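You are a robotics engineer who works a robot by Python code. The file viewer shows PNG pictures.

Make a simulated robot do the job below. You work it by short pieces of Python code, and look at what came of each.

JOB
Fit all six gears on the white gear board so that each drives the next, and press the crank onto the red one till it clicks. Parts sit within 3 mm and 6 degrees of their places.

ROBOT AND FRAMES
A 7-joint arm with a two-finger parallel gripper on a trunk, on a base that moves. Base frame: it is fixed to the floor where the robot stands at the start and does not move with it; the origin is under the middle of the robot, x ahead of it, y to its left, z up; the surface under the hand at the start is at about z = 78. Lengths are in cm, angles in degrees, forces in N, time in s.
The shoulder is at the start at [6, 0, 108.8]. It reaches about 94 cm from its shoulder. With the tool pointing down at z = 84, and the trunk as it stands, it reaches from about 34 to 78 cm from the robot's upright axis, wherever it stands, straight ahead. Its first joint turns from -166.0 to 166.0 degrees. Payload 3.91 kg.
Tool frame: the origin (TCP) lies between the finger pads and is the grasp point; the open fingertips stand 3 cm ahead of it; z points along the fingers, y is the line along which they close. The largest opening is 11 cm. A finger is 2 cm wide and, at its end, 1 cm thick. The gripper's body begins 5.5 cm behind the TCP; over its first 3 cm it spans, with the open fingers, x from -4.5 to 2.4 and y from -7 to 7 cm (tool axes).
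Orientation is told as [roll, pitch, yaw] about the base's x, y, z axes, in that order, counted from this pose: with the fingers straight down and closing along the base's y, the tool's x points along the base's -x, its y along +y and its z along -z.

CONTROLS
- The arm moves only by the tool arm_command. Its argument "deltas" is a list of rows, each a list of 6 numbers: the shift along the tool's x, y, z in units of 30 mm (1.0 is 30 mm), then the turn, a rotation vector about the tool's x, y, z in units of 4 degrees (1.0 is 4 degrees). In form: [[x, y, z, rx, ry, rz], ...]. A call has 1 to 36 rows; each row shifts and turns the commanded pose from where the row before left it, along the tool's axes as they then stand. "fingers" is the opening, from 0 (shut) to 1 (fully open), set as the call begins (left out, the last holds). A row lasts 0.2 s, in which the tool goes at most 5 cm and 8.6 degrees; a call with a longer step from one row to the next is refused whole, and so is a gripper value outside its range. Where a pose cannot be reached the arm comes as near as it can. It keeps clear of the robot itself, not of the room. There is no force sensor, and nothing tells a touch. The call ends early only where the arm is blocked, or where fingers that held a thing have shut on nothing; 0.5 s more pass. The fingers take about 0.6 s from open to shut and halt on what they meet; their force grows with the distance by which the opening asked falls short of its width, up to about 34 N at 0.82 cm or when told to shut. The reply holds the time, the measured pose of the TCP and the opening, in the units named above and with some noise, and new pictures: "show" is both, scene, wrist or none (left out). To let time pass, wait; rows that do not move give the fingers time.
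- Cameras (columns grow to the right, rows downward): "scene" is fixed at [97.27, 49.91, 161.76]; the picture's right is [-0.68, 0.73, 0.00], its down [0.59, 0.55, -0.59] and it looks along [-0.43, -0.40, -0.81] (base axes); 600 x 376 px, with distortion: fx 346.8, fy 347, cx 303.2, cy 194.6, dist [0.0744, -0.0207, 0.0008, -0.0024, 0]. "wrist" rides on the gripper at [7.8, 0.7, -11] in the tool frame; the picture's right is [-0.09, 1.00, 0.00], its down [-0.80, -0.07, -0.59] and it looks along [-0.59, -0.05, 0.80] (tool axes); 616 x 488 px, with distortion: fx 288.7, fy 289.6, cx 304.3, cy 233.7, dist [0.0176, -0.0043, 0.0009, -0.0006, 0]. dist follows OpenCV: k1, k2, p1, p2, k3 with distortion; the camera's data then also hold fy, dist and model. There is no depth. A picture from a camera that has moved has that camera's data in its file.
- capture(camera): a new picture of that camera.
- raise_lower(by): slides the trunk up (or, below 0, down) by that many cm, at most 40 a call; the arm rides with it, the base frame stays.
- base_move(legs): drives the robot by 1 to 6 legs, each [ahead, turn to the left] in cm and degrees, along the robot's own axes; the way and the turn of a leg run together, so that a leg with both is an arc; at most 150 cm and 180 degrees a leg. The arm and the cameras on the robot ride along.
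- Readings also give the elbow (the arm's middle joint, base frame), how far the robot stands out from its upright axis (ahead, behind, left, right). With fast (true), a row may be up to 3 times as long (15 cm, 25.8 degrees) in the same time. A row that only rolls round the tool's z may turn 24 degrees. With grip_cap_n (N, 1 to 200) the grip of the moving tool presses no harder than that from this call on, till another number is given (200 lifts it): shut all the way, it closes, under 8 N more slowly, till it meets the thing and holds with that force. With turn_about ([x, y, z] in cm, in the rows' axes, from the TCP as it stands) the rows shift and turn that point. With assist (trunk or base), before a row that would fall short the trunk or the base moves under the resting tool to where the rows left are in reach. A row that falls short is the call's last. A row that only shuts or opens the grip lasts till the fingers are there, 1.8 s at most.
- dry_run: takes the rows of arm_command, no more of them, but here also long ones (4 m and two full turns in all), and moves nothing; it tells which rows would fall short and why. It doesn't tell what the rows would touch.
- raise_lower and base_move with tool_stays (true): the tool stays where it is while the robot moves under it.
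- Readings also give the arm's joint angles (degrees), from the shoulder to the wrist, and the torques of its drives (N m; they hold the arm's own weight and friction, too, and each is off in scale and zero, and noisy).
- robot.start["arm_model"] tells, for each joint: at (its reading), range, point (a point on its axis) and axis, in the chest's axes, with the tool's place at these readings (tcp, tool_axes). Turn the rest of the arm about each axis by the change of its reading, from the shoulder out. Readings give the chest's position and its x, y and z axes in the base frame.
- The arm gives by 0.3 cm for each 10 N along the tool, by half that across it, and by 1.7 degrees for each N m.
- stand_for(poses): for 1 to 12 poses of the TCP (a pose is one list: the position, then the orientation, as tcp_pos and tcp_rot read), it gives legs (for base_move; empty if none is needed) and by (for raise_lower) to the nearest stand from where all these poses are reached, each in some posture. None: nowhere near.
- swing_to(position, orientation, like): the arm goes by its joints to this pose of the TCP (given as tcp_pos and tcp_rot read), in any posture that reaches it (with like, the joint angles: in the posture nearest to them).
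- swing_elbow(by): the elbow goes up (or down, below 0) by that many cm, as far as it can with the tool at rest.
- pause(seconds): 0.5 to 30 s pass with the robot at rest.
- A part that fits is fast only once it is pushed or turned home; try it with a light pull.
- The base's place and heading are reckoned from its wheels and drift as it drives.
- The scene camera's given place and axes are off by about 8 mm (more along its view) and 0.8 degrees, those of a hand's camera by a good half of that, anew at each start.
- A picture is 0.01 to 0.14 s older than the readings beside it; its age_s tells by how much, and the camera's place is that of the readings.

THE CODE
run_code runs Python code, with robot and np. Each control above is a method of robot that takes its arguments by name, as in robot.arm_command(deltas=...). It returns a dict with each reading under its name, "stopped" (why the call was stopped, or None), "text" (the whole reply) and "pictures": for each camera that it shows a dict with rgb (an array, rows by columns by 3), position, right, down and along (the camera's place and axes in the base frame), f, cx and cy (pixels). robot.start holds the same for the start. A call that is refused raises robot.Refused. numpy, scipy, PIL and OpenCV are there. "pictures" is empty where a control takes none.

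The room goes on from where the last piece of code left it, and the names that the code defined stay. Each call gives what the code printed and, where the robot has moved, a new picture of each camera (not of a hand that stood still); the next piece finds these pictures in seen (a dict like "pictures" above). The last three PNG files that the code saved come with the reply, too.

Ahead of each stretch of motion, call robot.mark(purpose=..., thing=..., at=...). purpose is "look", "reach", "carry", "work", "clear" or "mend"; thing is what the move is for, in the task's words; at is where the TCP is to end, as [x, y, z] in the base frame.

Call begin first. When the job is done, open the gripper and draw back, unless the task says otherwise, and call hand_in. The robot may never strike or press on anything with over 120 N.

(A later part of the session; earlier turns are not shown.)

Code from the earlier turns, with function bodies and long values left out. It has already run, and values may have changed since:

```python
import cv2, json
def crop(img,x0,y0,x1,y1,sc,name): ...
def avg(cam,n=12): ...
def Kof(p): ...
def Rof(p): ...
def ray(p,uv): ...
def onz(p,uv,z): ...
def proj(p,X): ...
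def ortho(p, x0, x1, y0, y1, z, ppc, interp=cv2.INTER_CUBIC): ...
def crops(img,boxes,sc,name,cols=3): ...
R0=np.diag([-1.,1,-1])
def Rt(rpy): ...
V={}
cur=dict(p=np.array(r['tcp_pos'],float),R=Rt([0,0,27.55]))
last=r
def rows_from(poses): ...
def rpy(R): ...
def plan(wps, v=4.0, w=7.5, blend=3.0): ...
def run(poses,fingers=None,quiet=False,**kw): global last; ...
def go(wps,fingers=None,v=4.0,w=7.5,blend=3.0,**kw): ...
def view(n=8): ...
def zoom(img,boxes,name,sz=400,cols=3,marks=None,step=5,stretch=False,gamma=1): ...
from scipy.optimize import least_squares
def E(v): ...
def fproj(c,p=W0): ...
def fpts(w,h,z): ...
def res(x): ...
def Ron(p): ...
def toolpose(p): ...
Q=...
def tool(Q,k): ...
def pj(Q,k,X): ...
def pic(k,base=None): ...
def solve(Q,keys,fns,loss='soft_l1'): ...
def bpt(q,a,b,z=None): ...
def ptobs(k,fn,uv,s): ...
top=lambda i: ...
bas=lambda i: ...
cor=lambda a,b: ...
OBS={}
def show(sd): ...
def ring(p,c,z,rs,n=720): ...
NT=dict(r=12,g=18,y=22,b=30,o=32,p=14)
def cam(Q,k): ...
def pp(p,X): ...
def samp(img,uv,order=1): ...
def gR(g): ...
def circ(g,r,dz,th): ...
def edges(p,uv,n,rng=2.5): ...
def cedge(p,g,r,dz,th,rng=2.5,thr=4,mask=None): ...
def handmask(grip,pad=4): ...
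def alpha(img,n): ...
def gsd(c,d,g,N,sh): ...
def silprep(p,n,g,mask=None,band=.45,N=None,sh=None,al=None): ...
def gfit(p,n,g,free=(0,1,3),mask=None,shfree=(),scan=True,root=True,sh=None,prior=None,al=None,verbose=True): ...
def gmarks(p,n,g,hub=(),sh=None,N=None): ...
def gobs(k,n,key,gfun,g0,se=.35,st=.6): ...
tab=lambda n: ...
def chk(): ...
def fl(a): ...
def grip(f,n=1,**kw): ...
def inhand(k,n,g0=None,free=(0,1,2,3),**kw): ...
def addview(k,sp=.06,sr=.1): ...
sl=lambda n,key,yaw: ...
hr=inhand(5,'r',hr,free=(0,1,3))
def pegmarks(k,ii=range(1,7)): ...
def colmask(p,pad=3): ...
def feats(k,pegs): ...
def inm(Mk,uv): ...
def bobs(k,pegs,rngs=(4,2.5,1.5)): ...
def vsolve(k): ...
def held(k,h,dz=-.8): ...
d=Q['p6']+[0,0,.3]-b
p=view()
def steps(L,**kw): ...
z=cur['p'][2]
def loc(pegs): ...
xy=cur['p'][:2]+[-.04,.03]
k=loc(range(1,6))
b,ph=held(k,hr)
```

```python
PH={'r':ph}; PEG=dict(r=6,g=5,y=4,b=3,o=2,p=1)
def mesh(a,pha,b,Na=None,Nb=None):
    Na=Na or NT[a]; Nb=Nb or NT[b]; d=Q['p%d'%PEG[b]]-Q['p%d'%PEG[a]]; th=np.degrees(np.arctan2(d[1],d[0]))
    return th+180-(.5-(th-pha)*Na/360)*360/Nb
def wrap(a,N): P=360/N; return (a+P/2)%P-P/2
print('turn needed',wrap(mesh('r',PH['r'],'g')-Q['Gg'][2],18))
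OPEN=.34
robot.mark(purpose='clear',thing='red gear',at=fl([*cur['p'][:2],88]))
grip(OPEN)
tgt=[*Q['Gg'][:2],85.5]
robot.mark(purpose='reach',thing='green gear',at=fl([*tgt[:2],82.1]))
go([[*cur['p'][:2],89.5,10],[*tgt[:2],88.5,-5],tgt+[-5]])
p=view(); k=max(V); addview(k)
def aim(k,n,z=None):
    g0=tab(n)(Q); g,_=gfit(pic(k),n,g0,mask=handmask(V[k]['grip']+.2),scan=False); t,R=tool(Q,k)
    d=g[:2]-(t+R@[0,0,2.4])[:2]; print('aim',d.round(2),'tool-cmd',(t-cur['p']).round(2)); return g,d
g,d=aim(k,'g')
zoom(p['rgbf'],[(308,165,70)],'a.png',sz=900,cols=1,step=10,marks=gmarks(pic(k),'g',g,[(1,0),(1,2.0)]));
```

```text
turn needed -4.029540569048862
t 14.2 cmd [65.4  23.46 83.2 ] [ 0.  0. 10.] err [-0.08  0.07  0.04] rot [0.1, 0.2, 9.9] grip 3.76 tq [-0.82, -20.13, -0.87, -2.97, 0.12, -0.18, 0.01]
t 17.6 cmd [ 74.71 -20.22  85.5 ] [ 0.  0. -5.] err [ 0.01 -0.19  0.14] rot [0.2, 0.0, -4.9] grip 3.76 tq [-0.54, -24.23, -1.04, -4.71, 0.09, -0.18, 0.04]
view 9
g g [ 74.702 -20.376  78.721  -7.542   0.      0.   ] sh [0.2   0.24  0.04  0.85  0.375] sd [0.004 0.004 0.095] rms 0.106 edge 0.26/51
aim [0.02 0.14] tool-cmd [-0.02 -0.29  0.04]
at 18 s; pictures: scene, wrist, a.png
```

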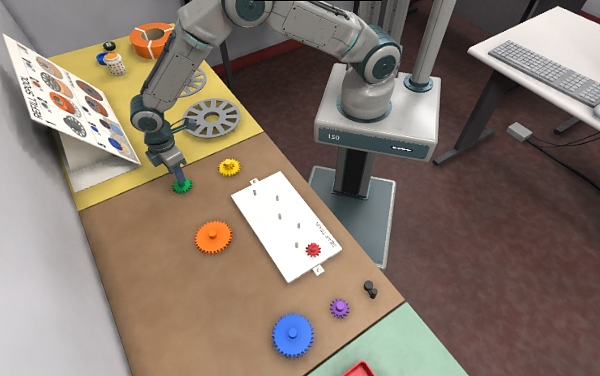

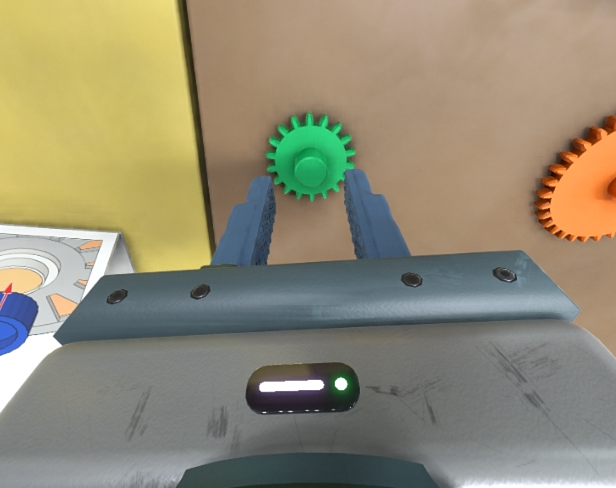

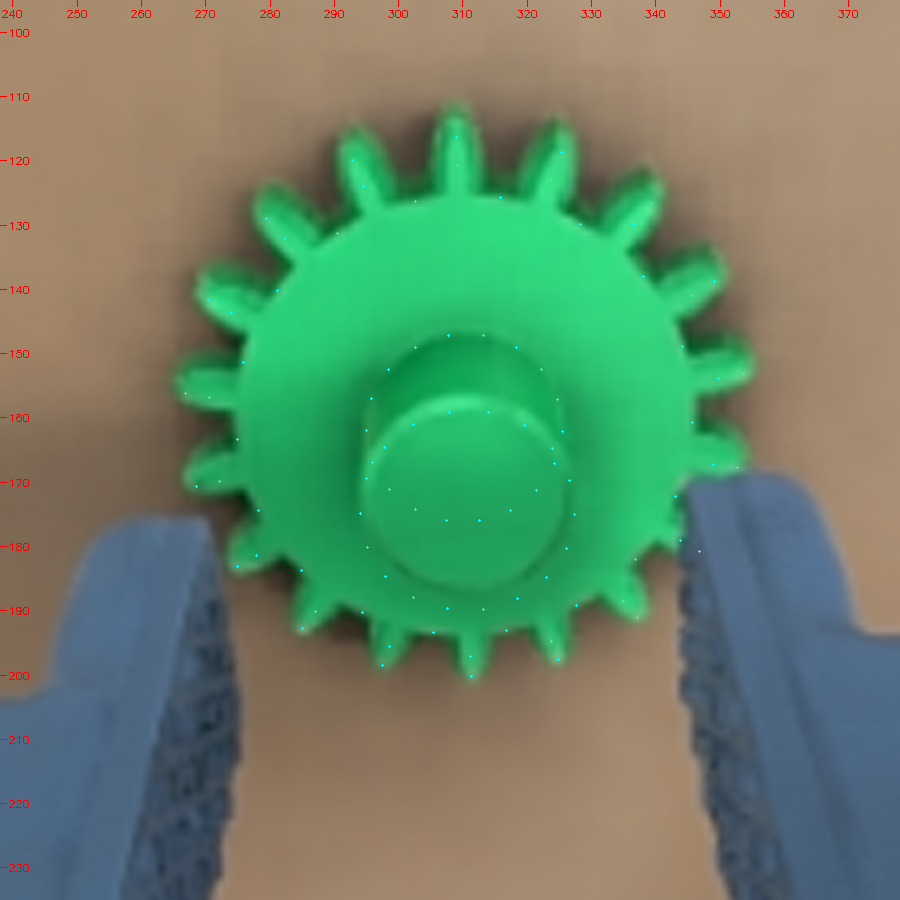

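```python
go([[*(cur['p'][:2]+d),82.05,-5]],v=2.5); grip(0)
p=view(); k=max(V); addview(k); zt=tool(Q,k)[0][2]; print('tool z',zt)
hg=inhand(k,'g',[0,0,78.75-zt,-2.5,0,0],free=(0,1,3)); inhand(k,'g',hg)
yaw=-5+wrap(mesh('r',PH['r'],'g')-hg[3]+5,18); print(yaw)
tgt=[*Q['p5'][:2],85.75]
robot.mark(purpose='carry',thing='green gear',at=fl([*tgt[:2],83.1]))
go([[*cur['p'][:2],88,-5],[*tgt[:2],88,yaw],tgt+[yaw]],blend=2.5)
k=loc([1,2,3,4]); hg=inhand(k,'g',hg,free=(0,1,3)); inhand(k,'g',hg); b,ph=held(k,hg); print('bore-peg',(b-Q['p5']).round(3),ph)
def seat(n): return np.r_[Q['p%d'%PEG[n]][:2],79.82+(1.05 if n=='b' else 0),PH[n],0,0]
g,_=gfit(pic(k),'r',seat('r'),mask=handmask(2),scan=False)
zoom(V[k]['rgbf'],[(330,160,80)],'a.png',sz=900,cols=1,step=10,marks=np.r_[gmarks(pic('U',V[k]),'g',hg,[(1,0),(1,1.7)]),gmarks(pic(k),'r',seat('r'),[(1,0),(1,1.7),(.4,2.8)])]);
```

```text
t 18.6 cmd [ 74.73 -20.09  82.05] [ 0.  0. -5.] err [-0.1  -0.01 -0.1 ] rot [0.1, -0.1, -4.9] grip 3.76 tq [-0.23, -23.7, -1.06, -4.6, 0.13, -0.18, 0.03]
t 19.2 cmd [ 74.73 -20.09  82.05] [ 0.  0. -5.] err [-0.1  -0.01 -0.15] rot [0.1, -0.1, -4.9] grip 1.86 tq [-0.14, -24.21, -0.9, -4.52, 0.12, -0.13, -0.06]
view 10
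tool z 81.98665863825568
g g [ 0.07  -0.013 -3.237 -2.512  0.     0.   ] sh [0.2   0.24  0.04  0.85  0.375] sd [0.004 0.005 0.103] rms 0.106 edge 0.24/24
g g [ 3.000e-03 -8.000e-03 -3.062e+00 -2.551e+00  0.000e+00  0.000e+00] sh [0.2   0.24  0.04  0.85  0.375] sd [0.009 0.004 0.021 0.101] rms 0.083 edge 0.08/24
-8.956413475598637
t 22.5 cmd [67.3  19.55 85.75] [ 0.  0. -9.] err [-0.05  0.01  0.  ] rot [0.1, 0.0, -9.2] grip 1.86 tq [0.01, -19.84, -0.92, -3.63, 0.09, -0.18, -0.05]
view 11
view 11 [-0.027  0.018 -0.012  0.002 -0.069  0.038] n 87 rms 0.49 [('a', 1), ('b', 1), 'p2', 'p3', 'p4']
  true-cmd [-0.07  0.07 -0.09] [ 0.18 -0.11 -9.05]
g g [ 0.085 -0.014 -3.237 -2.683  0.     0.   ] sh [0.2   0.24  0.04  0.85  0.375] sd [0.004 0.005 0.119] rms 0.162 edge 0.29/23
g g [ 0.08  -0.014 -3.227 -2.685  0.     0.   ] sh [0.2   0.24  0.04  0.85  0.375] sd [0.011 0.005 0.024 0.119] rms 0.162 edge 0.27/23
bore-peg [0.018 0.055 0.488] -11.728184561720393
r g [65.24  23.587 79.82  -5.369  0.     0.   ] sh [0.2   0.24  0.04  0.85  0.375] sd [0.004 0.004 0.163] rms 0.223 edge 0.32/31
at 22 s; pictures: scene, wrist, a.png
```

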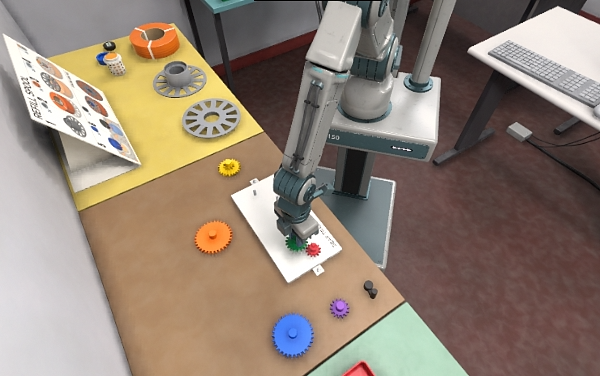

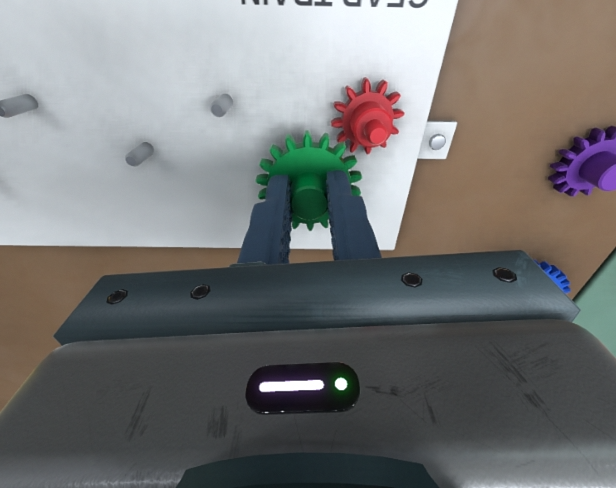

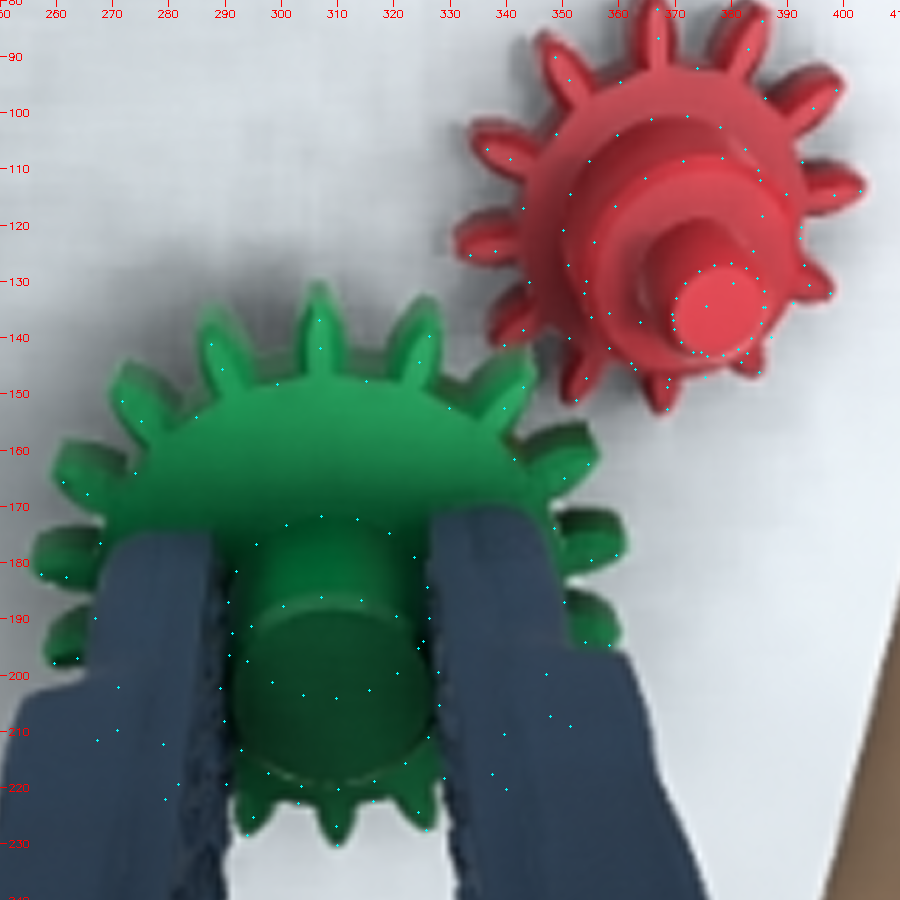

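```python
PH['r']=g[3]
yaw+=wrap(mesh('r',PH['r'],'g')-ph,18); print(yaw)
def insert(xy,yaw,zseat,first=1.3):
    z=cur['p'][2]; tq=last['joint torques'][1]
    r=steps([[*xy,z-first*f,yaw] for f in(.12,.4,.7,1)])
    if r['stopped'] or r['joint torques'][1]-tq>4.5 or r['tcp_pos'][2]-cur['p'][2]>.45: print('RESISTANCE'); return False
    z=cur['p'][2]; steps([[*xy,z+(zseat-z)*f,yaw] for f in(.27,.56,.83,1)]); return True
insert(cur['p'][:2]-(b-Q['p5'])[:2]+[.02,0],yaw,83.0)
k=loc([2,3,4]); hg2=inhand(k,'g',hg,free=(0,1,3)); b,ph=held(k,hg2); print('bore-peg',(b-Q['p5']).round(3),b[2]-Q['zb'],ph)
g,_=gfit(pic(k),'r',seat('r'),mask=handmask(2),scan=False)
zoom(V[k]['rgbf'],[(330,160,80)],'a.png',sz=900,cols=1,step=10,marks=np.r_[gmarks(pic('U',V[k]),'g',hg,[(1,0),(1,1.7)]),gmarks(pic(k),'r',seat('r'),[(1,0),(1,1.7),(.4,2.8)])]);
```

```text
-8.40119835464401
t 23.7 cmd [67.3  19.49 84.45] [ 0.   0.  -8.4] err [-0.02 -0.04  0.  ] rot [0.0, 0.0, -8.6] grip 1.86 tq [0.64, -19.3, -1.44, -2.56, 0.11, 0.11, -0.14]
t 24.7 cmd [67.3  19.49 83.  ] [ 0.   0.  -8.4] err [0.01 0.1  0.16] rot [0.0, 0.0, -8.6] grip 1.86 tq [0.16, -16.36, -0.88, -2.66, 0.15, -0.25, -0.09]
view 12
view 12 [-0.025  0.019 -0.083  0.033 -0.018  0.034] n 60 rms 0.58 [('a', 1), ('b', 1), 'p3', 'p4']
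  true-cmd [-0.09  0.05  0.08] [ 0.16 -0.15 -8.56]
g g [ 0.097 -0.018 -3.237 -2.755  0.     0.   ] sh [0.2   0.24  0.04  0.85  0.375] sd [0.004 0.005 0.117] rms 0.167 edge 0.55/23
bore-peg [ 0.018 -0.027 -2.089] [0.06441787] -11.316296816657903
r g [65.263 23.602 79.82  -5.139  0.     0.   ] sh [0.2   0.24  0.04  0.85  0.375] sd [0.004 0.004 0.132] rms 0.237 edge 0.60/29
at 25 s; pictures: scene, wrist, a.png
```

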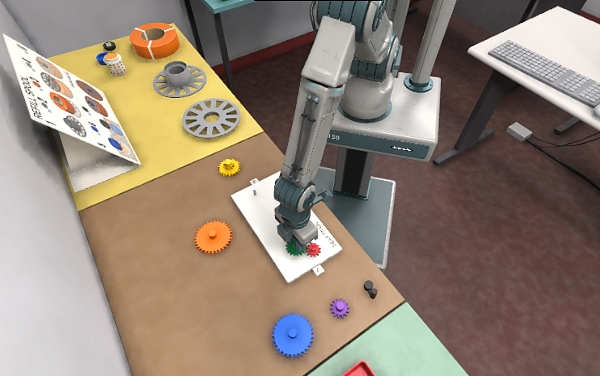

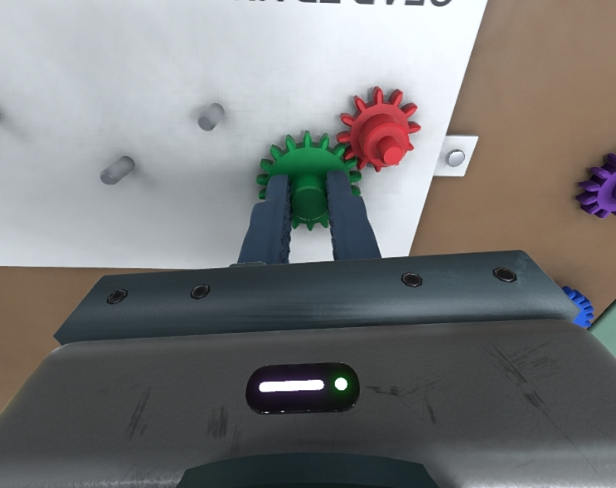

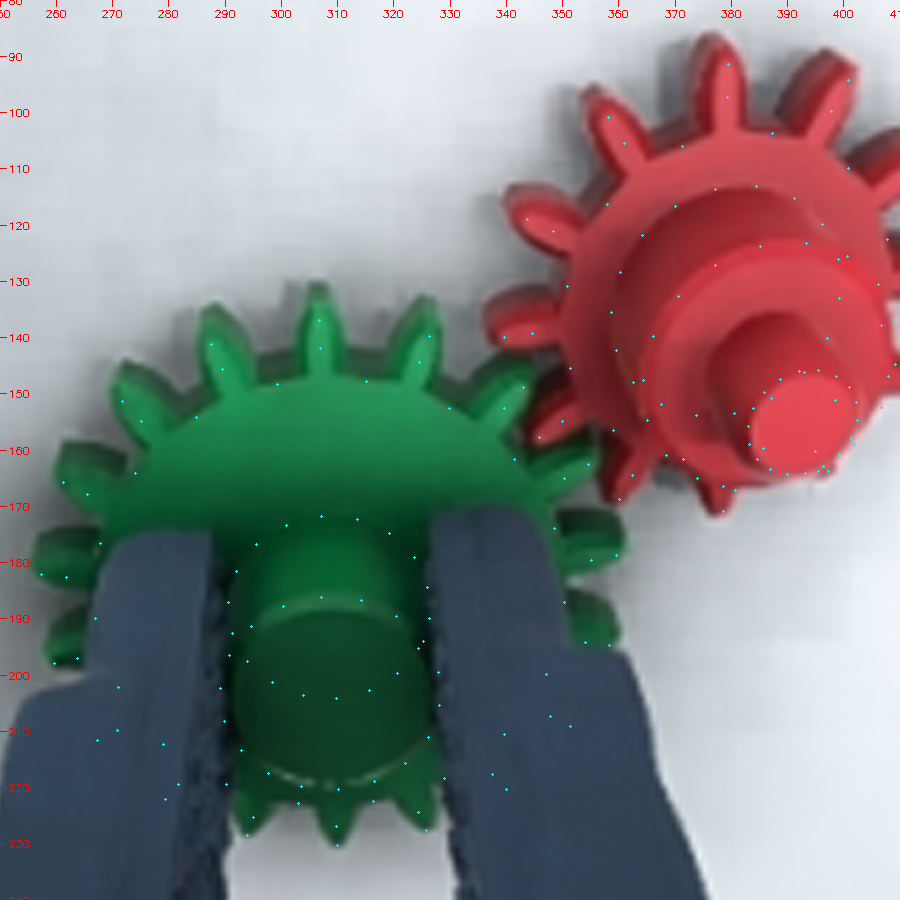

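```python
PH['g']=ph
robot.mark(purpose='clear',thing='green gear',at=fl([*cur['p'][:2],88]))
grip(OPEN)
tgt=[*Q['Gy'][:2],86.3]
robot.mark(purpose='reach',thing='yellow gear',at=fl([*tgt[:2],83.1]))
go([[*cur['p'][:2],88.5,yaw],[*tgt[:2],88.5,-8],tgt+[-8]])
k=loc([1,2,3])
g,d=aim(k,'y')
zoom(V[k]['rgbf'],[(308,155,60)],'a.png',sz=1000,cols=1,step=10,marks=gmarks(pic(k),'y',g,[(1.125,1.1),(1,2.7)]));
```

```text
t 25.3 cmd [67.3  19.49 83.  ] [ 0.   0.  -8.4] err [-0.15  0.11  0.05] rot [-0.1, 0.0, -8.6] grip 3.8 tq [-0.58, -17.64, -0.99, -2.81, 0.11, -0.16, 0.02]
t 28.2 cmd [ 60.69 -15.21  86.3 ] [ 0.  0. -8.] err [-0.1   0.01 -0.04] rot [0.1, 0.1, -8.1] grip 3.8 tq [-0.94, -18.72, -1.35, -3.54, 0.07, -0.18, -0.04]
view 13
view 13 [ 0.027 -0.177 -0.07  -0.087  0.041 -0.012] n 38 rms 0.6 [('a', 1), 'p1']
  true-cmd [-0.16 -0.1  -0.09] [-0.15  0.19 -8.11]
y g [ 60.67  -15.264  78.721  -0.644   0.      0.   ] sh [0.2   0.24  0.04  0.85  0.375] sd [0.004 0.004 0.08 ] rms 0.17 edge 0.32/54
aim [0.14 0.06] tool-cmd [-0.16 -0.1  -0.09]
at 28 s; pictures: scene, wrist, a.png
```

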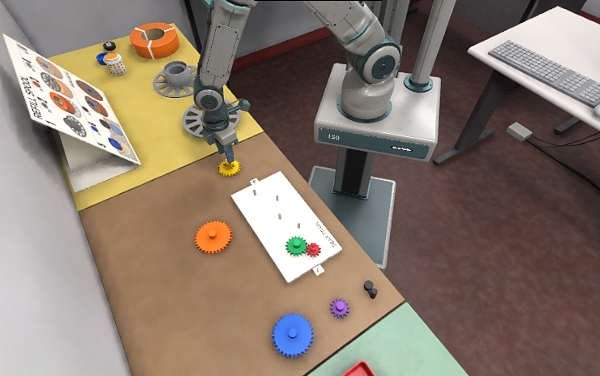

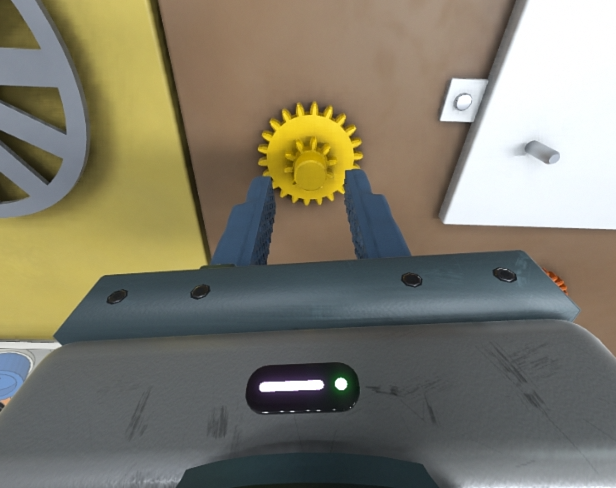

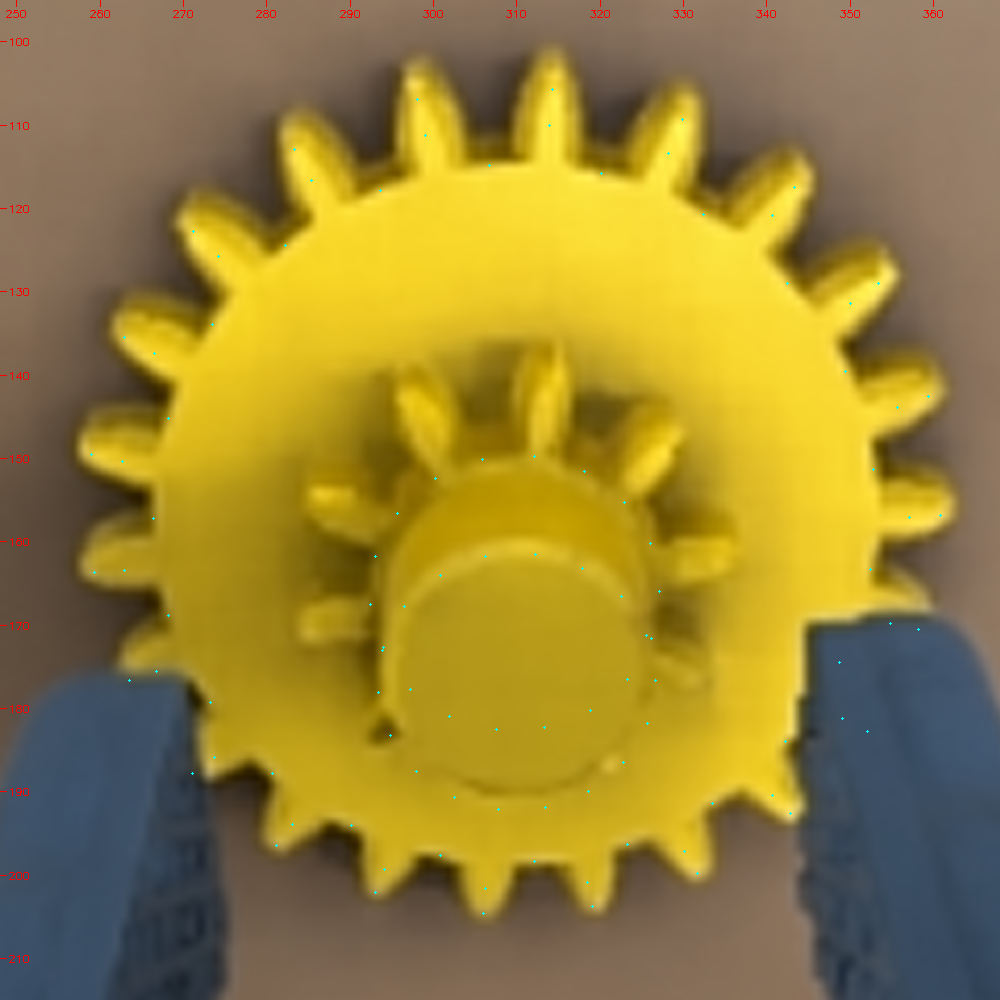

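```python
X=onz(pic(k),[(313.5,144),(298.5,145),(288,154.5),(288,169.5),(327,149),(332,161.5)],g[2]+1.08)-g[:3]
a=np.degrees(np.arctan2(X[:,1],X[:,0])); print(a.round(1),wrap(a,10).round(1),g[3]); ypin=np.mean(wrap(a,10))-g[3]
go([[*(cur['p'][:2]+d),83.22,-8]],v=2.5); grip(0)
k=loc([1]); zt=tool(Q,k)[0][2]; print('tool z',zt)
hy=inhand(k,'y',[0,0,78.77-zt,g[3]+8.1,0,0],free=(0,1,3)); inhand(k,'y',hy)
yaw=-8+wrap(mesh('g',PH['g'],'y')-hy[3]+8,22); print(yaw)
tgt=[*Q['p4'][:2],zt+3.7]
robot.mark(purpose='carry',thing='yellow gear',at=fl([*tgt[:2],zt+1.05]))
go([[*cur['p'][:2],88.8,-8],[*tgt[:2],88.8,yaw],tgt+[yaw]],blend=2.5)
k=loc([1,2,3]); hy=inhand(k,'y',hy,free=(0,1,3)); inhand(k,'y',hy); inhand(k,'y'); b,ph=held(k,hy); print('bore-peg',(b-Q['p4']).round(3),ph)
def heldmask(k,n,h,pad=4):
    m=handmask(V[k]['grip']+.1).astype(np.uint8); th=np.arange(0,360,10.); r_=.15*NT[n]+.35
    cv2.fillConvexPoly(m,cv2.convexHull(np.round(pp(pic('U',V[k]),np.r_[circ(h,r_,0,th),circ(h,r_,-.9,th)])).astype(np.int32)),0); return m>0
g,_=gfit(pic(k),'r',seat('r'),mask=heldmask(k,'y',hy),scan=False)
g,_=gfit(pic(k),'g',seat('g'),mask=heldmask(k,'y',hy),scan=False)
zoom(V[k]['rgbf'],[(340,160,100)],'a.png',sz=1000,cols=1,step=10,marks=np.r_[gmarks(pic('U',V[k]),'y',hy,[(1,2.6)]),gmarks(pic(k),'g',seat('g'))]);
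```

```text
[ 158.6 -166.1 -133.   -94.7  124.4   90.7] [ 14.6  13.9  11.   13.3  16.4 -17.3] -0.6442547641745452
t 29.2 cmd [ 60.83 -15.16  83.22] [ 0.  0. -8.] err [-0.09  0.15  0.01] rot [0.0, 0.1, -8.1] grip 3.8 tq [-0.04, -19.34, -0.66, -2.97, 0.13, -0.11, -0.03]
t 29.7 cmd [ 60.83 -15.16  83.22] [ 0.  0. -8.] err [-0.08  0.15  0.01] rot [0.0, 0.1, -8.1] grip 1.86 tq [0.06, -19.12, -0.75, -3.15, 0.12, -0.08, -0.04]
view 14
view 14 [ 0.077 -0.175 -0.015 -0.05   0.039 -0.024] n 32 rms 0.63 [('a', 1), 'p1']
  true-cmd [-0.22 -0.03 -0.06] [-0.07  0.25 -8.11]
tool z 83.15564444965935
y g [ 4.500e-02 -5.000e-03 -4.386e+00  7.661e+00  0.000e+00  0.000e+00] sh [0.2   0.24  0.04  0.85  0.375] sd [0.003 0.004 0.074] rms 0.138 edge 0.24/41
y g [ 6.000e-03  1.000e-03 -4.259e+00  7.670e+00  0.000e+00  0.000e+00] sh [0.2   0.24  0.04  0.85  0.375] sd [0.006 0.003 0.016 0.072] rms 0.125 edge 0.13/41
-4.522221773683517
t 32.4 cmd [62.47 15.89 86.86] [ 0.   0.  -4.5] err [-0.11 -0.06 -0.14] rot [0.3, -0.1, -4.5] grip 1.86 tq [0.26, -16.92, -0.71, -3.09, 0.01, -0.13, -0.06]
view 15
view 15 [-0.044 -0.089 -0.041 -0.217  0.02  -0.206] n 93 rms 0.51 [('b', -1), ('a', 1), ('b', 1), 'p1', 'p2', 'p3', 0, 1, 2, 3, 4]
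  true-cmd [-0.11  0.07 -0.2 ] [ 0.01 -0.21 -4.63]
y g [ 7.700e-02 -7.000e-03 -4.386e+00  7.612e+00  0.000e+00  0.000e+00] sh [0.2   0.24  0.04  0.85  0.375] sd [0.004 0.005 0.091] rms 0.212 edge 0.44/41
y g [ 0.166 -0.018 -4.579  7.537  0.     0.   ] sh [0.2   0.24  0.04  0.85  0.375] sd [0.011 0.005 0.024 0.09 ] rms 0.188 edge 1.10/40
y g [ 0.167 -0.018 -4.58  -8.826  0.     0.   ] sh [0.2   0.24  0.04  0.85  0.375] sd [0.01  0.005 0.023 0.088] rms 0.19 edge 1.10/40
bore-peg [-0.016  0.055  0.34 ] 2.9802066881659632
r g [65.275 23.631 79.82  -4.644  0.     0.   ] sh [0.2   0.24  0.04  0.85  0.375] sd [0.007 0.006 0.218] rms 0.31 edge 0.49/27
g g [ 67.328  19.57   79.82  -11.32    0.      0.   ] sh [0.2   0.24  0.04  0.85  0.375] sd [0.009 0.006 0.226] rms 0.166 edge 0.13/19
at 32 s; pictures: scene, wrist, a.png
```

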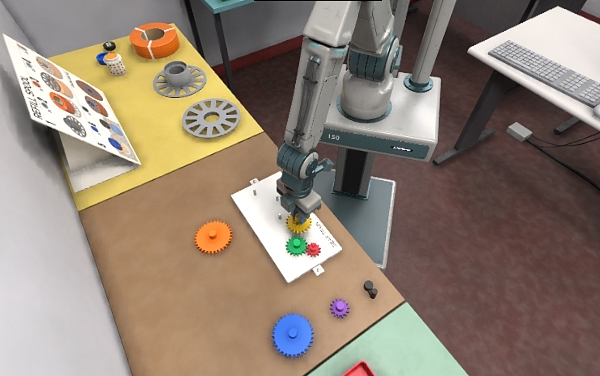

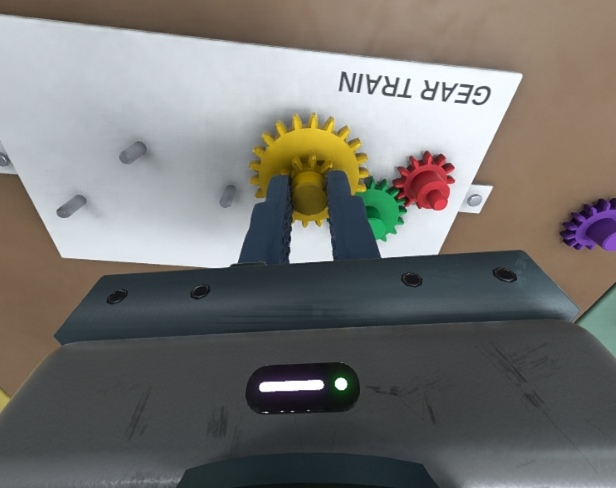

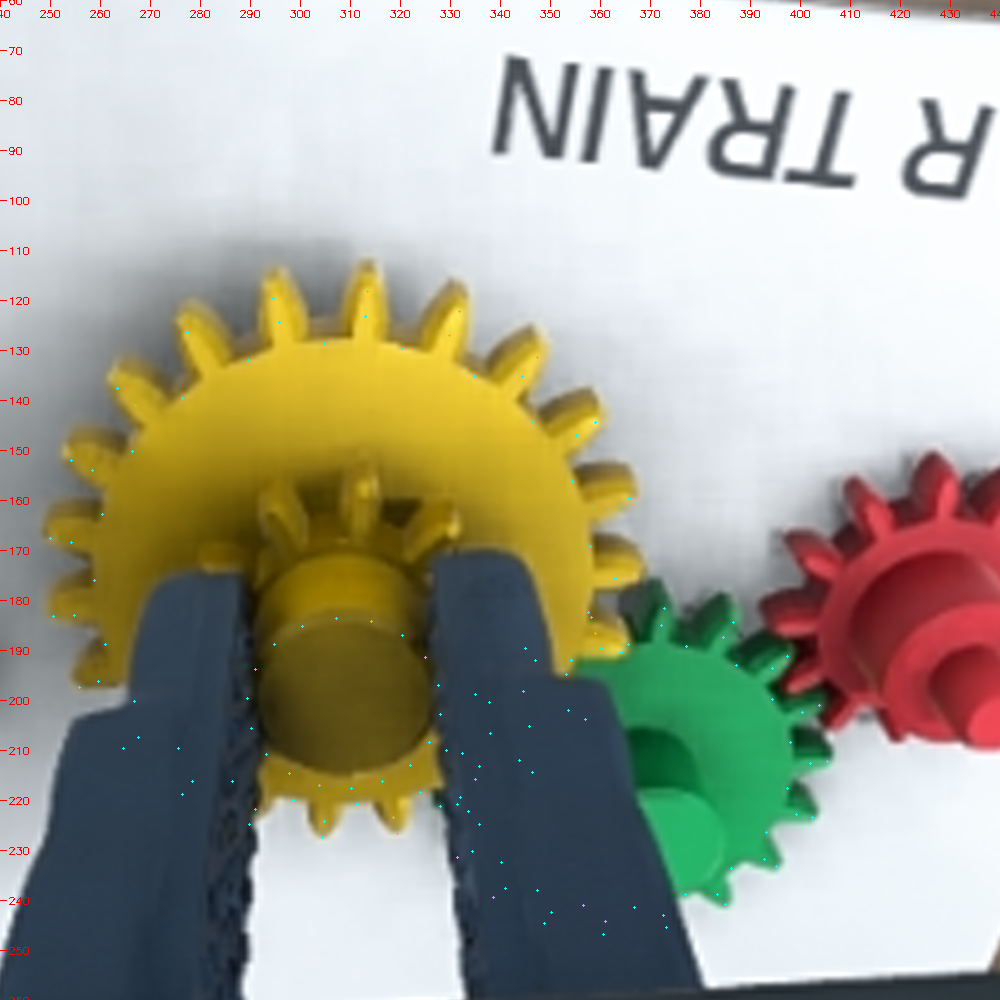

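```python
ypin=15.3
hy[0]=.05; b,ph=held(k,hy)
yaw+=wrap(mesh('g',g[3],'y')-ph,22); print(yaw)
insert(cur['p'][:2]-(b-Q['p4'])[:2],yaw,zt+1.08)
k=loc([1,2,3]); hy2=inhand(k,'y',hy,free=(0,1,3)); b,ph=held(k,hy2); print('bore-peg',(b-Q['p4']).round(3),b[2]-Q['zb'],ph)
g,_=gfit(pic(k),'g',seat('g'),mask=heldmask(k,'y',hy),scan=False)
zoom(V[k]['rgbf'],[(340,160,100)],'a.png',sz=1000,cols=1,step=10,marks=np.r_[gmarks(pic('U',V[k]),'y',hy,[(1,2.6)]),gmarks(pic(k),'g',seat('g'))]);
```

```text
-4.360916461070271
t 33.5 cmd [62.52 15.83 85.56] [ 0.   0.  -4.4] err [ 0.08 -0.03 -0.1 ] rot [0.3, 0.0, -4.5] grip 1.86 tq [-0.12, -16.94, -1.21, -3.03, 0.03, -0.37, -0.01]
t 34.5 cmd [62.52 15.83 84.24] [ 0.   0.  -4.4] err [-0.05  0.05  0.22] rot [0.2, 0.0, -4.5] grip 1.86 tq [-0.1, -14.59, -1.36, -2.35, 0.0, -0.16, 0.03]
view 16
view 16 [-0.108  0.059 -0.058  0.051 -0.031 -0.015] n 88 rms 0.63 [('b', -1), ('b', 1), 'p1', 'p2', 'p3', 0, 1, 2, 3, 4]
  true-cmd [-0.09  0.05  0.08] [ 0.12 -0.19 -4.36]
y g [ 0.073 -0.008 -4.386  7.61   0.     0.   ] sh [0.2   0.24  0.04  0.85  0.375] sd [0.004 0.005 0.09 ] rms 0.201 edge 0.53/41
bore-peg [ 0.045 -0.016 -2.003] [0.14492722] 3.2502722805772546
g g [ 67.331  19.574  79.82  -11.394   0.      0.   ] sh [0.2   0.24  0.04  0.85  0.375] sd [0.009 0.006 0.218] rms 0.176 edge 0.11/18
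at 35 s; pictures: scene, wrist, a.png
```

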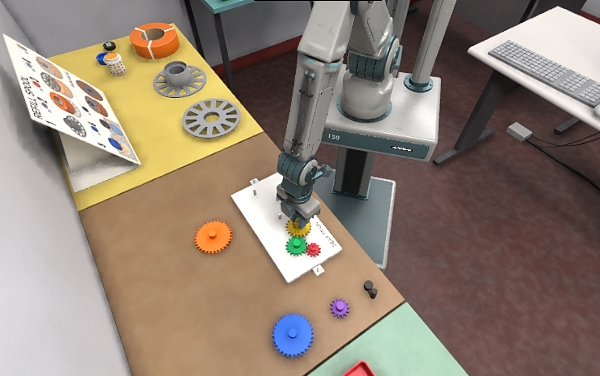

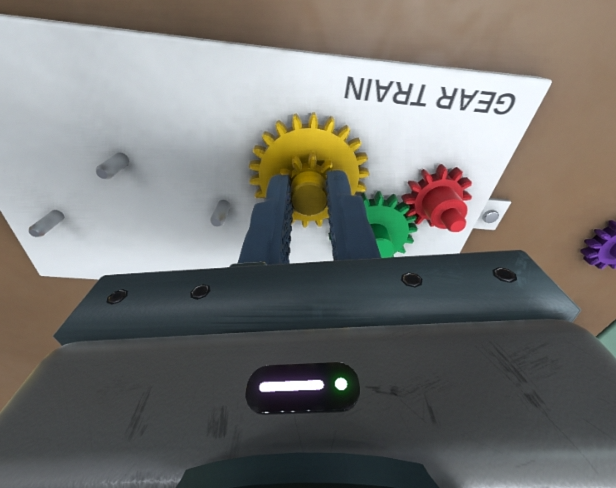

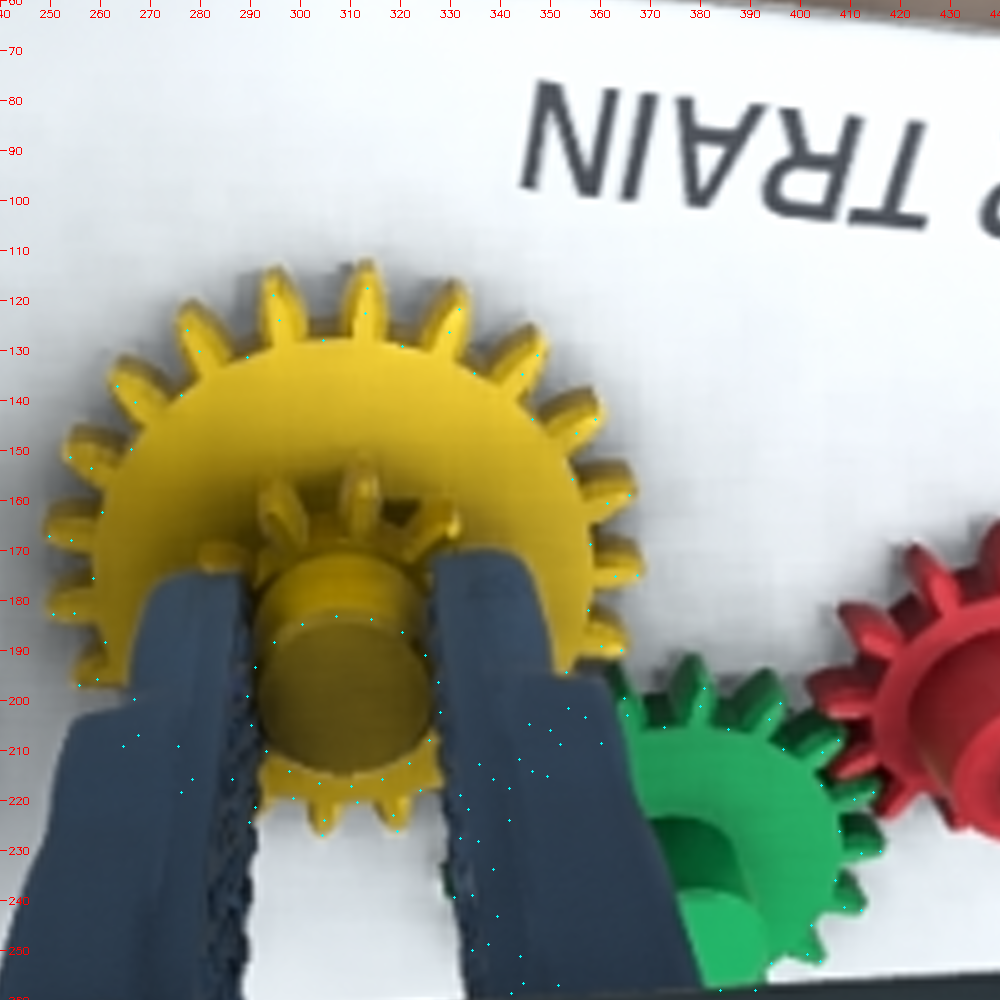

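```python
PH['y']=ph
robot.mark(purpose='clear',thing='yellow gear',at=fl([*cur['p'][:2],88]))
grip(OPEN)
tgt=[*Q['Go'][:2],85.5]
robot.mark(purpose='reach',thing='orange gear',at=fl([*tgt[:2],82.1]))
go([[*cur['p'][:2],89,yaw],[*tgt[:2],88,-3],tgt+[-3]])
p=view(); k=max(V); addview(k)
g,d=aim(k,'o')
zoom(V[k]['rgbf'],[(308,155,85)],'a.png',sz=900,cols=1,step=10,marks=gmarks(pic(k),'o',g,[(1,0),(1,1.7)]));
```

```text
t 35.2 cmd [62.52 15.83 84.24] [ 0.   0.  -4.4] err [ 0.05  0.01 -0.08] rot [0.0, -0.2, -4.5] grip 3.74 tq [0.17, -17.79, -0.61, -2.44, 0.14, -0.15, -0.1]
t 37.4 cmd [79.74  0.36 85.5 ] [ 0.  0. -3.] err [-0.12  0.17  0.04] rot [0.0, -0.1, -2.8] grip 3.74 tq [-0.36, -23.65, -1.36, -4.6, 0.12, -0.15, -0.04]
view 17
o g [79.793  0.263 78.721  2.748  0.     0.   ] sh [0.2   0.24  0.04  0.85  0.375] sd [0.003 0.004 0.045] rms 0.336 edge 0.78/69
aim [ 0.16 -0.09] tool-cmd [-0.12 -0.    0.06]
at 37 s; pictures: scene, wrist, a.png
```

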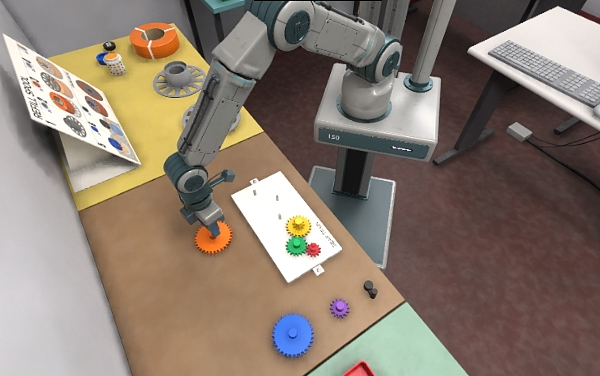

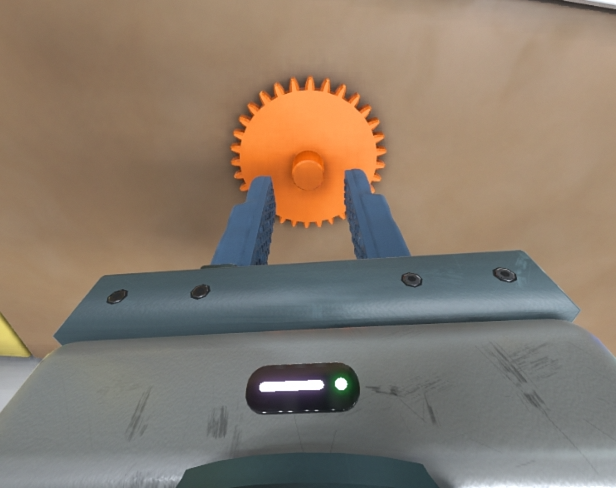

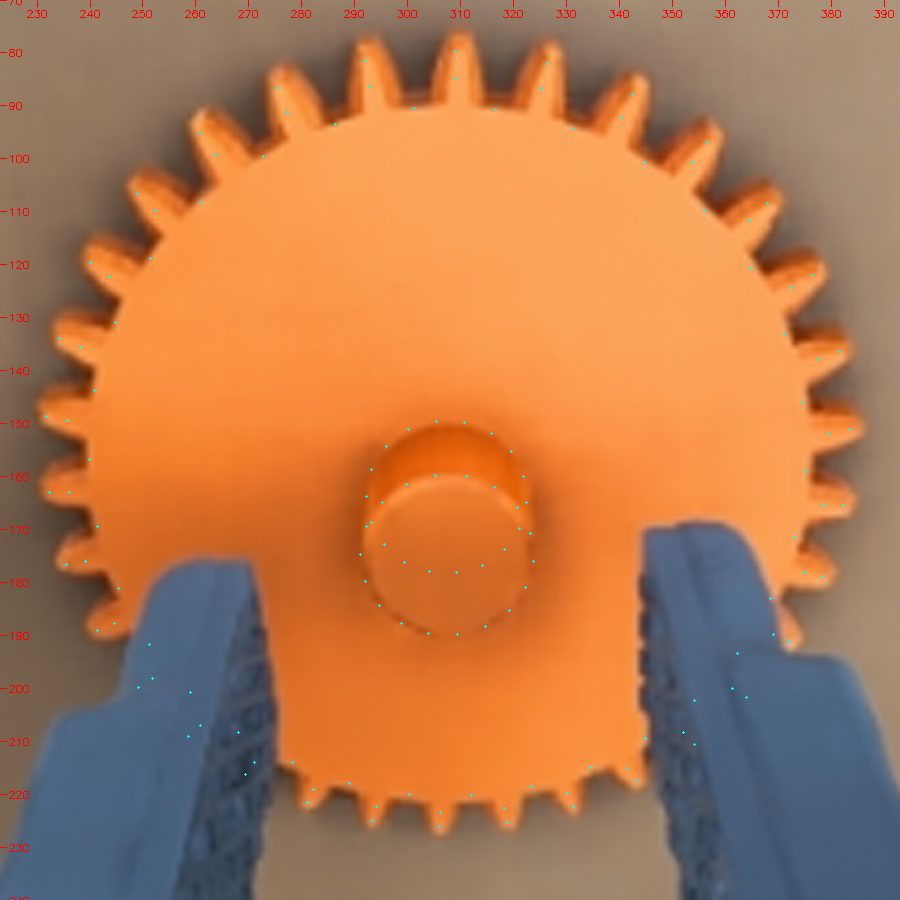

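```python
def efit(p,n,g,mask,free=(0,1,2),ded=.36,verbose=True):
    g=np.array(g,float); N=NT[n]; free=list(free)
    for rng in(2.5,1.5):
        th=(g[3]+(np.arange(N)[:,None]+np.array([.42,.5,.58]))*360/N).ravel(); th,m,nn=cedge(p,g,.15*N-ded,0,th,rng,3,mask)
        def f(x):
            a=g.copy(); a[free]=x; return ((pp(p,circ(a,.15*N-ded,0,th))-m)*nn).sum(1)/.25
        o=least_squares(f,g[free],loss='cauchy'); g[free]=o.x
    if verbose: print(n,'efit',g.round(3),np.sqrt(np.diag(np.linalg.pinv(o.jac.T@o.jac))).round(3),len(th),np.median(abs(o.fun)).round(2))
    return g
g=efit(pic(k),'o',g,handmask(4)); t,R=tool(Q,k); d=g[:2]-(t+R@[0,0,2.4])[:2]; print(d)
go([[*(cur['p'][:2]+d),82.12,-3]],v=2.5); grip(0)
p=view(); k=max(V); addview(k); zt=tool(Q,k)[0][2]; print('tool z',zt)
ho=inhand(k,'o',[0,0,78.8-zt,g[3]+3,0,0],free=(0,1,3)); ho=efit(pic('U',V[k]),'o',ho,handmask(2,3))
phb=mesh('y',PH['y']+ypin,'b',Na=10); pho=mesh('b',phb,'o',Na=10)
yaw=-3+wrap(pho-ho[3]+3,96); print(yaw)
tgt=[*Q['p2'][:2],zt+3.7]
robot.mark(purpose='carry',thing='orange gear',at=fl([*tgt[:2],zt+1.05]))
go([[*cur['p'][:2],87.5,-3],[*tgt[:2],87.5,yaw],tgt+[yaw]],blend=2)
k=loc([1,3]); ho2=inhand(k,'o',ho,free=(0,1,3)); ho2=efit(pic('U',V[k]),'o',ho2,handmask(2,3),free=(0,1)); b,ph=held(k,ho2); print('bore-peg',(b-Q['p2']).round(3),ph)
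g,_=gfit(pic(k),'y',seat('y'),mask=heldmask(k,'o',ho),scan=False); efit(pic(k),'y',g,heldmask(k,'o',ho))
zoom(V[k]['rgbf'],[(308,160,100),(510,180,100)],'a.png',sz=800,cols=2,step=10,marks=np.r_[gmarks(pic('U',V[k]),'o',ho,[(1,0),(1,1.7)]),gmarks(pic(k),'y',seat('y')),gmarks(pic(k),'y',seat('y')+[0,0,1.1,ypin,0,0],N=10)]);
```

```text
o efit [79.757  0.288 78.923  2.748  0.     0.   ] [0.004 0.003 0.011] 70 0.32
[ 0.12606946 -0.06428244]
t 38.6 cmd [79.87  0.3  82.12] [ 0.  0. -3.] err [ 0.03 -0.03 -0.14] rot [0.0, -0.2, -2.8] grip 3.74 tq [0.02, -24.05, -0.98, -4.26, 0.17, -0.17, -0.08]
t 39.1 cmd [79.87  0.3  82.12] [ 0.  0. -3.] err [ 0.03 -0.04 -0.14] rot [-0.1, -0.2, -2.8] grip 1.92 tq [-0.72, -24.01, -1.49, -4.63, 0.11, -0.13, -0.05]
view 18
tool z 81.93200983711391
o g [-0.123 -0.007 -3.132  5.535  0.     0.   ] sh [0.2   0.24  0.04  0.85  0.375] sd [0.002 0.002 0.035] rms 0.282 edge 0.18/69
o efit [-9.700e-02  1.000e-03 -3.214e+00  5.535e+00  0.000e+00  0.000e+00] [0.004 0.003 0.008] 69 0.37
-1.949272110195082
t 41.4 cmd [59.87  5.06 85.63] [ 0.   0.  -1.9] err [ 0.02 -0.01 -0.16] rot [-0.2, 0.2, -2.0] grip 1.92 tq [-0.13, -16.63, -0.79, -2.72, 0.1, -0.03, -0.06]
view 19
view 19 [ 0.055  0.037 -0.099  0.04  -0.046 -0.013] n 52 rms 0.55 [('b', -1), 'p1', 'p3', 0, 1]
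  true-cmd [ 0.03  0.03 -0.34] [-0.24  0.12 -1.75]
o g [-0.064 -0.009 -3.214  5.424  0.     0.   ] sh [0.2   0.24  0.04  0.85  0.375] sd [0.003 0.003 0.041] rms 0.275 edge 0.63/61
o efit [-9.400e-02  2.000e-03 -3.214e+00  5.424e+00  0.000e+00  0.000e+00] [0.003 0.003] 62 0.51
bore-peg [-0.076  0.018  0.144] 3.66899475532291
y g [62.552 15.922 79.82   3.361  0.     0.   ] sh [0.2   0.24  0.04  0.85  0.375] sd [0.004 0.004 0.081] rms 0.286 edge 0.46/57
y efit [62.504 15.878 79.882  3.361  0.     0.   ] [0.009 0.01  0.017] 57 0.35
at 41 s; pictures: scene, wrist, a.png
```

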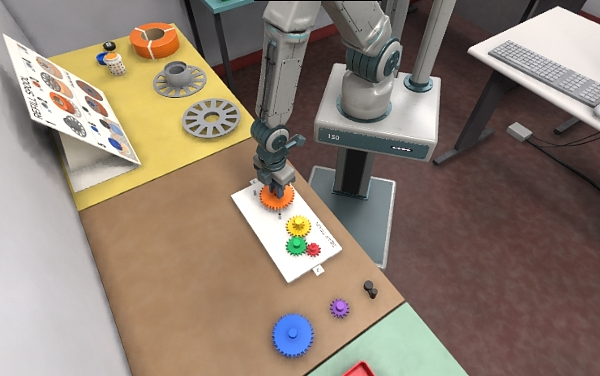

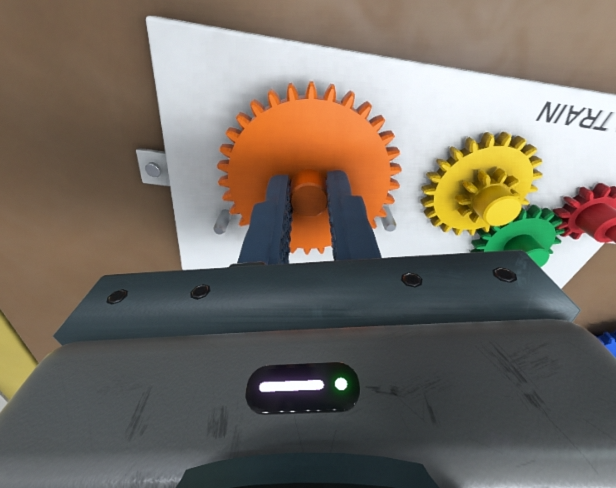

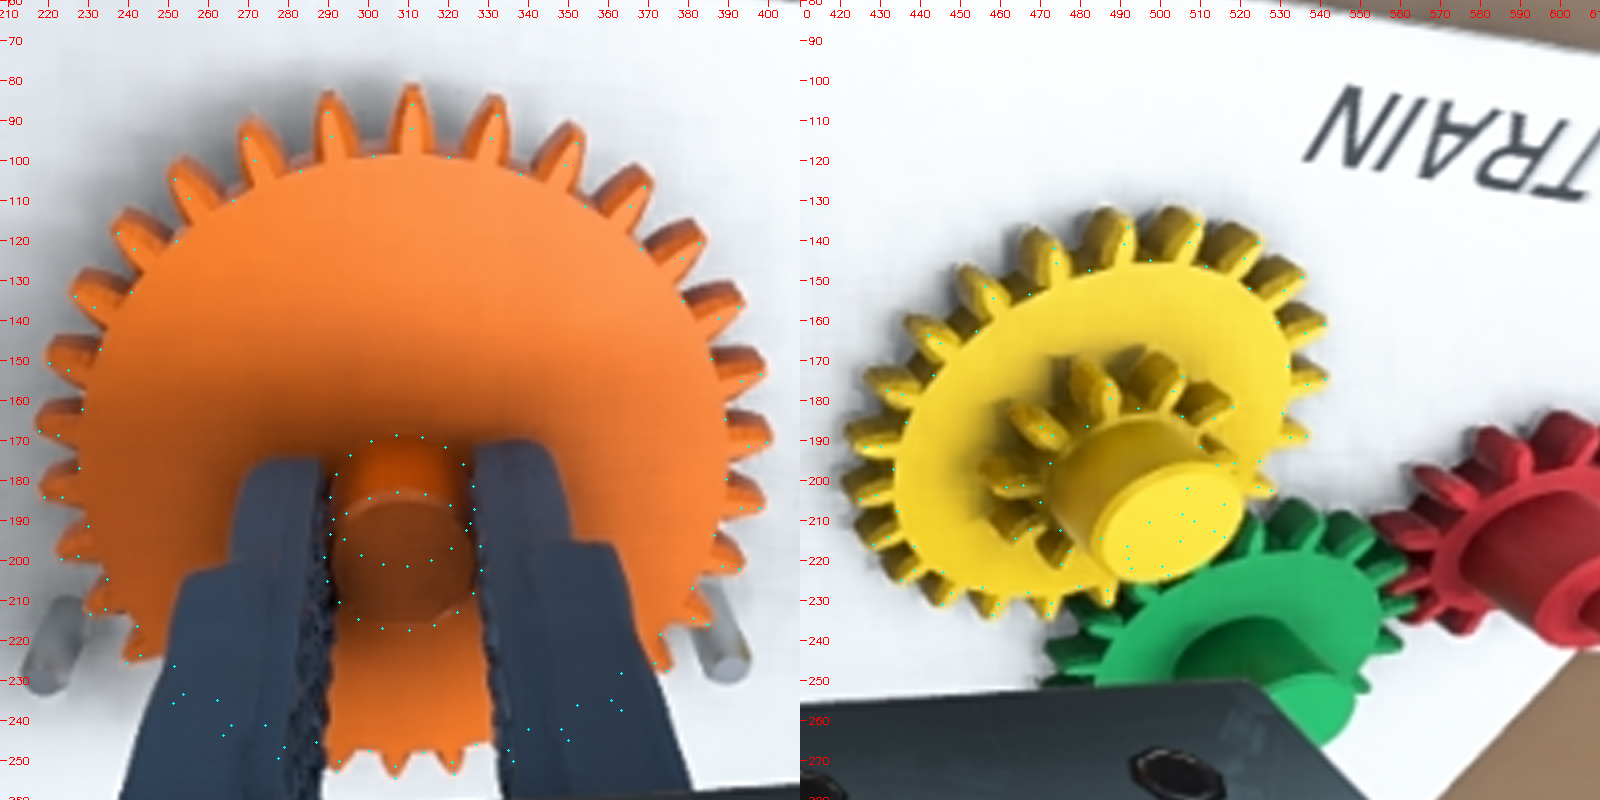

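```python
insert(cur['p'][:2]-(b-Q['p2'])[:2]*.8,yaw,83.15,first=1.1)
k=loc([1,3]); ho2=inhand(k,'o',ho,free=(0,1,3)); ho2=efit(pic('U',V[k]),'o',ho2,handmask(2,3),free=(0,1)); b,ph=held(k,ho2); print('bore-peg',(b-Q['p2']).round(3),b[2]-Q['zb'],ph)
```

```text
t 42.5 cmd [59.93  5.04 84.53] [ 0.   0.  -1.9] err [-0.06  0.09 -0.05] rot [-0.2, -0.2, -1.9] grip 1.92 tq [-0.11, -14.48, -1.34, -0.81, 0.05, 0.76, -0.07]
t 43.6 cmd [59.93  5.04 83.15] [ 0.   0.  -1.9] err [0.08 0.01 0.06] rot [-0.1, -0.1, -1.8] grip 1.92 tq [-0.41, -13.43, -1.6, 0.18, 0.07, 0.58, 0.04]
view 20
view 20 [-0.046 -0.004 -0.114 -0.127 -0.02   0.104] n 54 rms 0.79 [('b', -1), 'p1', 'p3', 0]
  true-cmd [ 0.    0.01 -0.02] [-0.19 -0.1  -1.7 ]
o g [-0.058 -0.011 -3.214  5.434  0.     0.   ] sh [0.2   0.24  0.04  0.85  0.375] sd [0.003 0.003 0.041] rms 0.27 edge 0.78/68
o efit [-9.400e-02  3.000e-03 -3.214e+00  5.434e+00  0.000e+00  0.000e+00] [0.003 0.003] 69 0.47
bore-peg [-0.026 -0.008 -2.021] [0.12986738] 3.7339034217169984
at 44 s; pictures: scene, wrist
```

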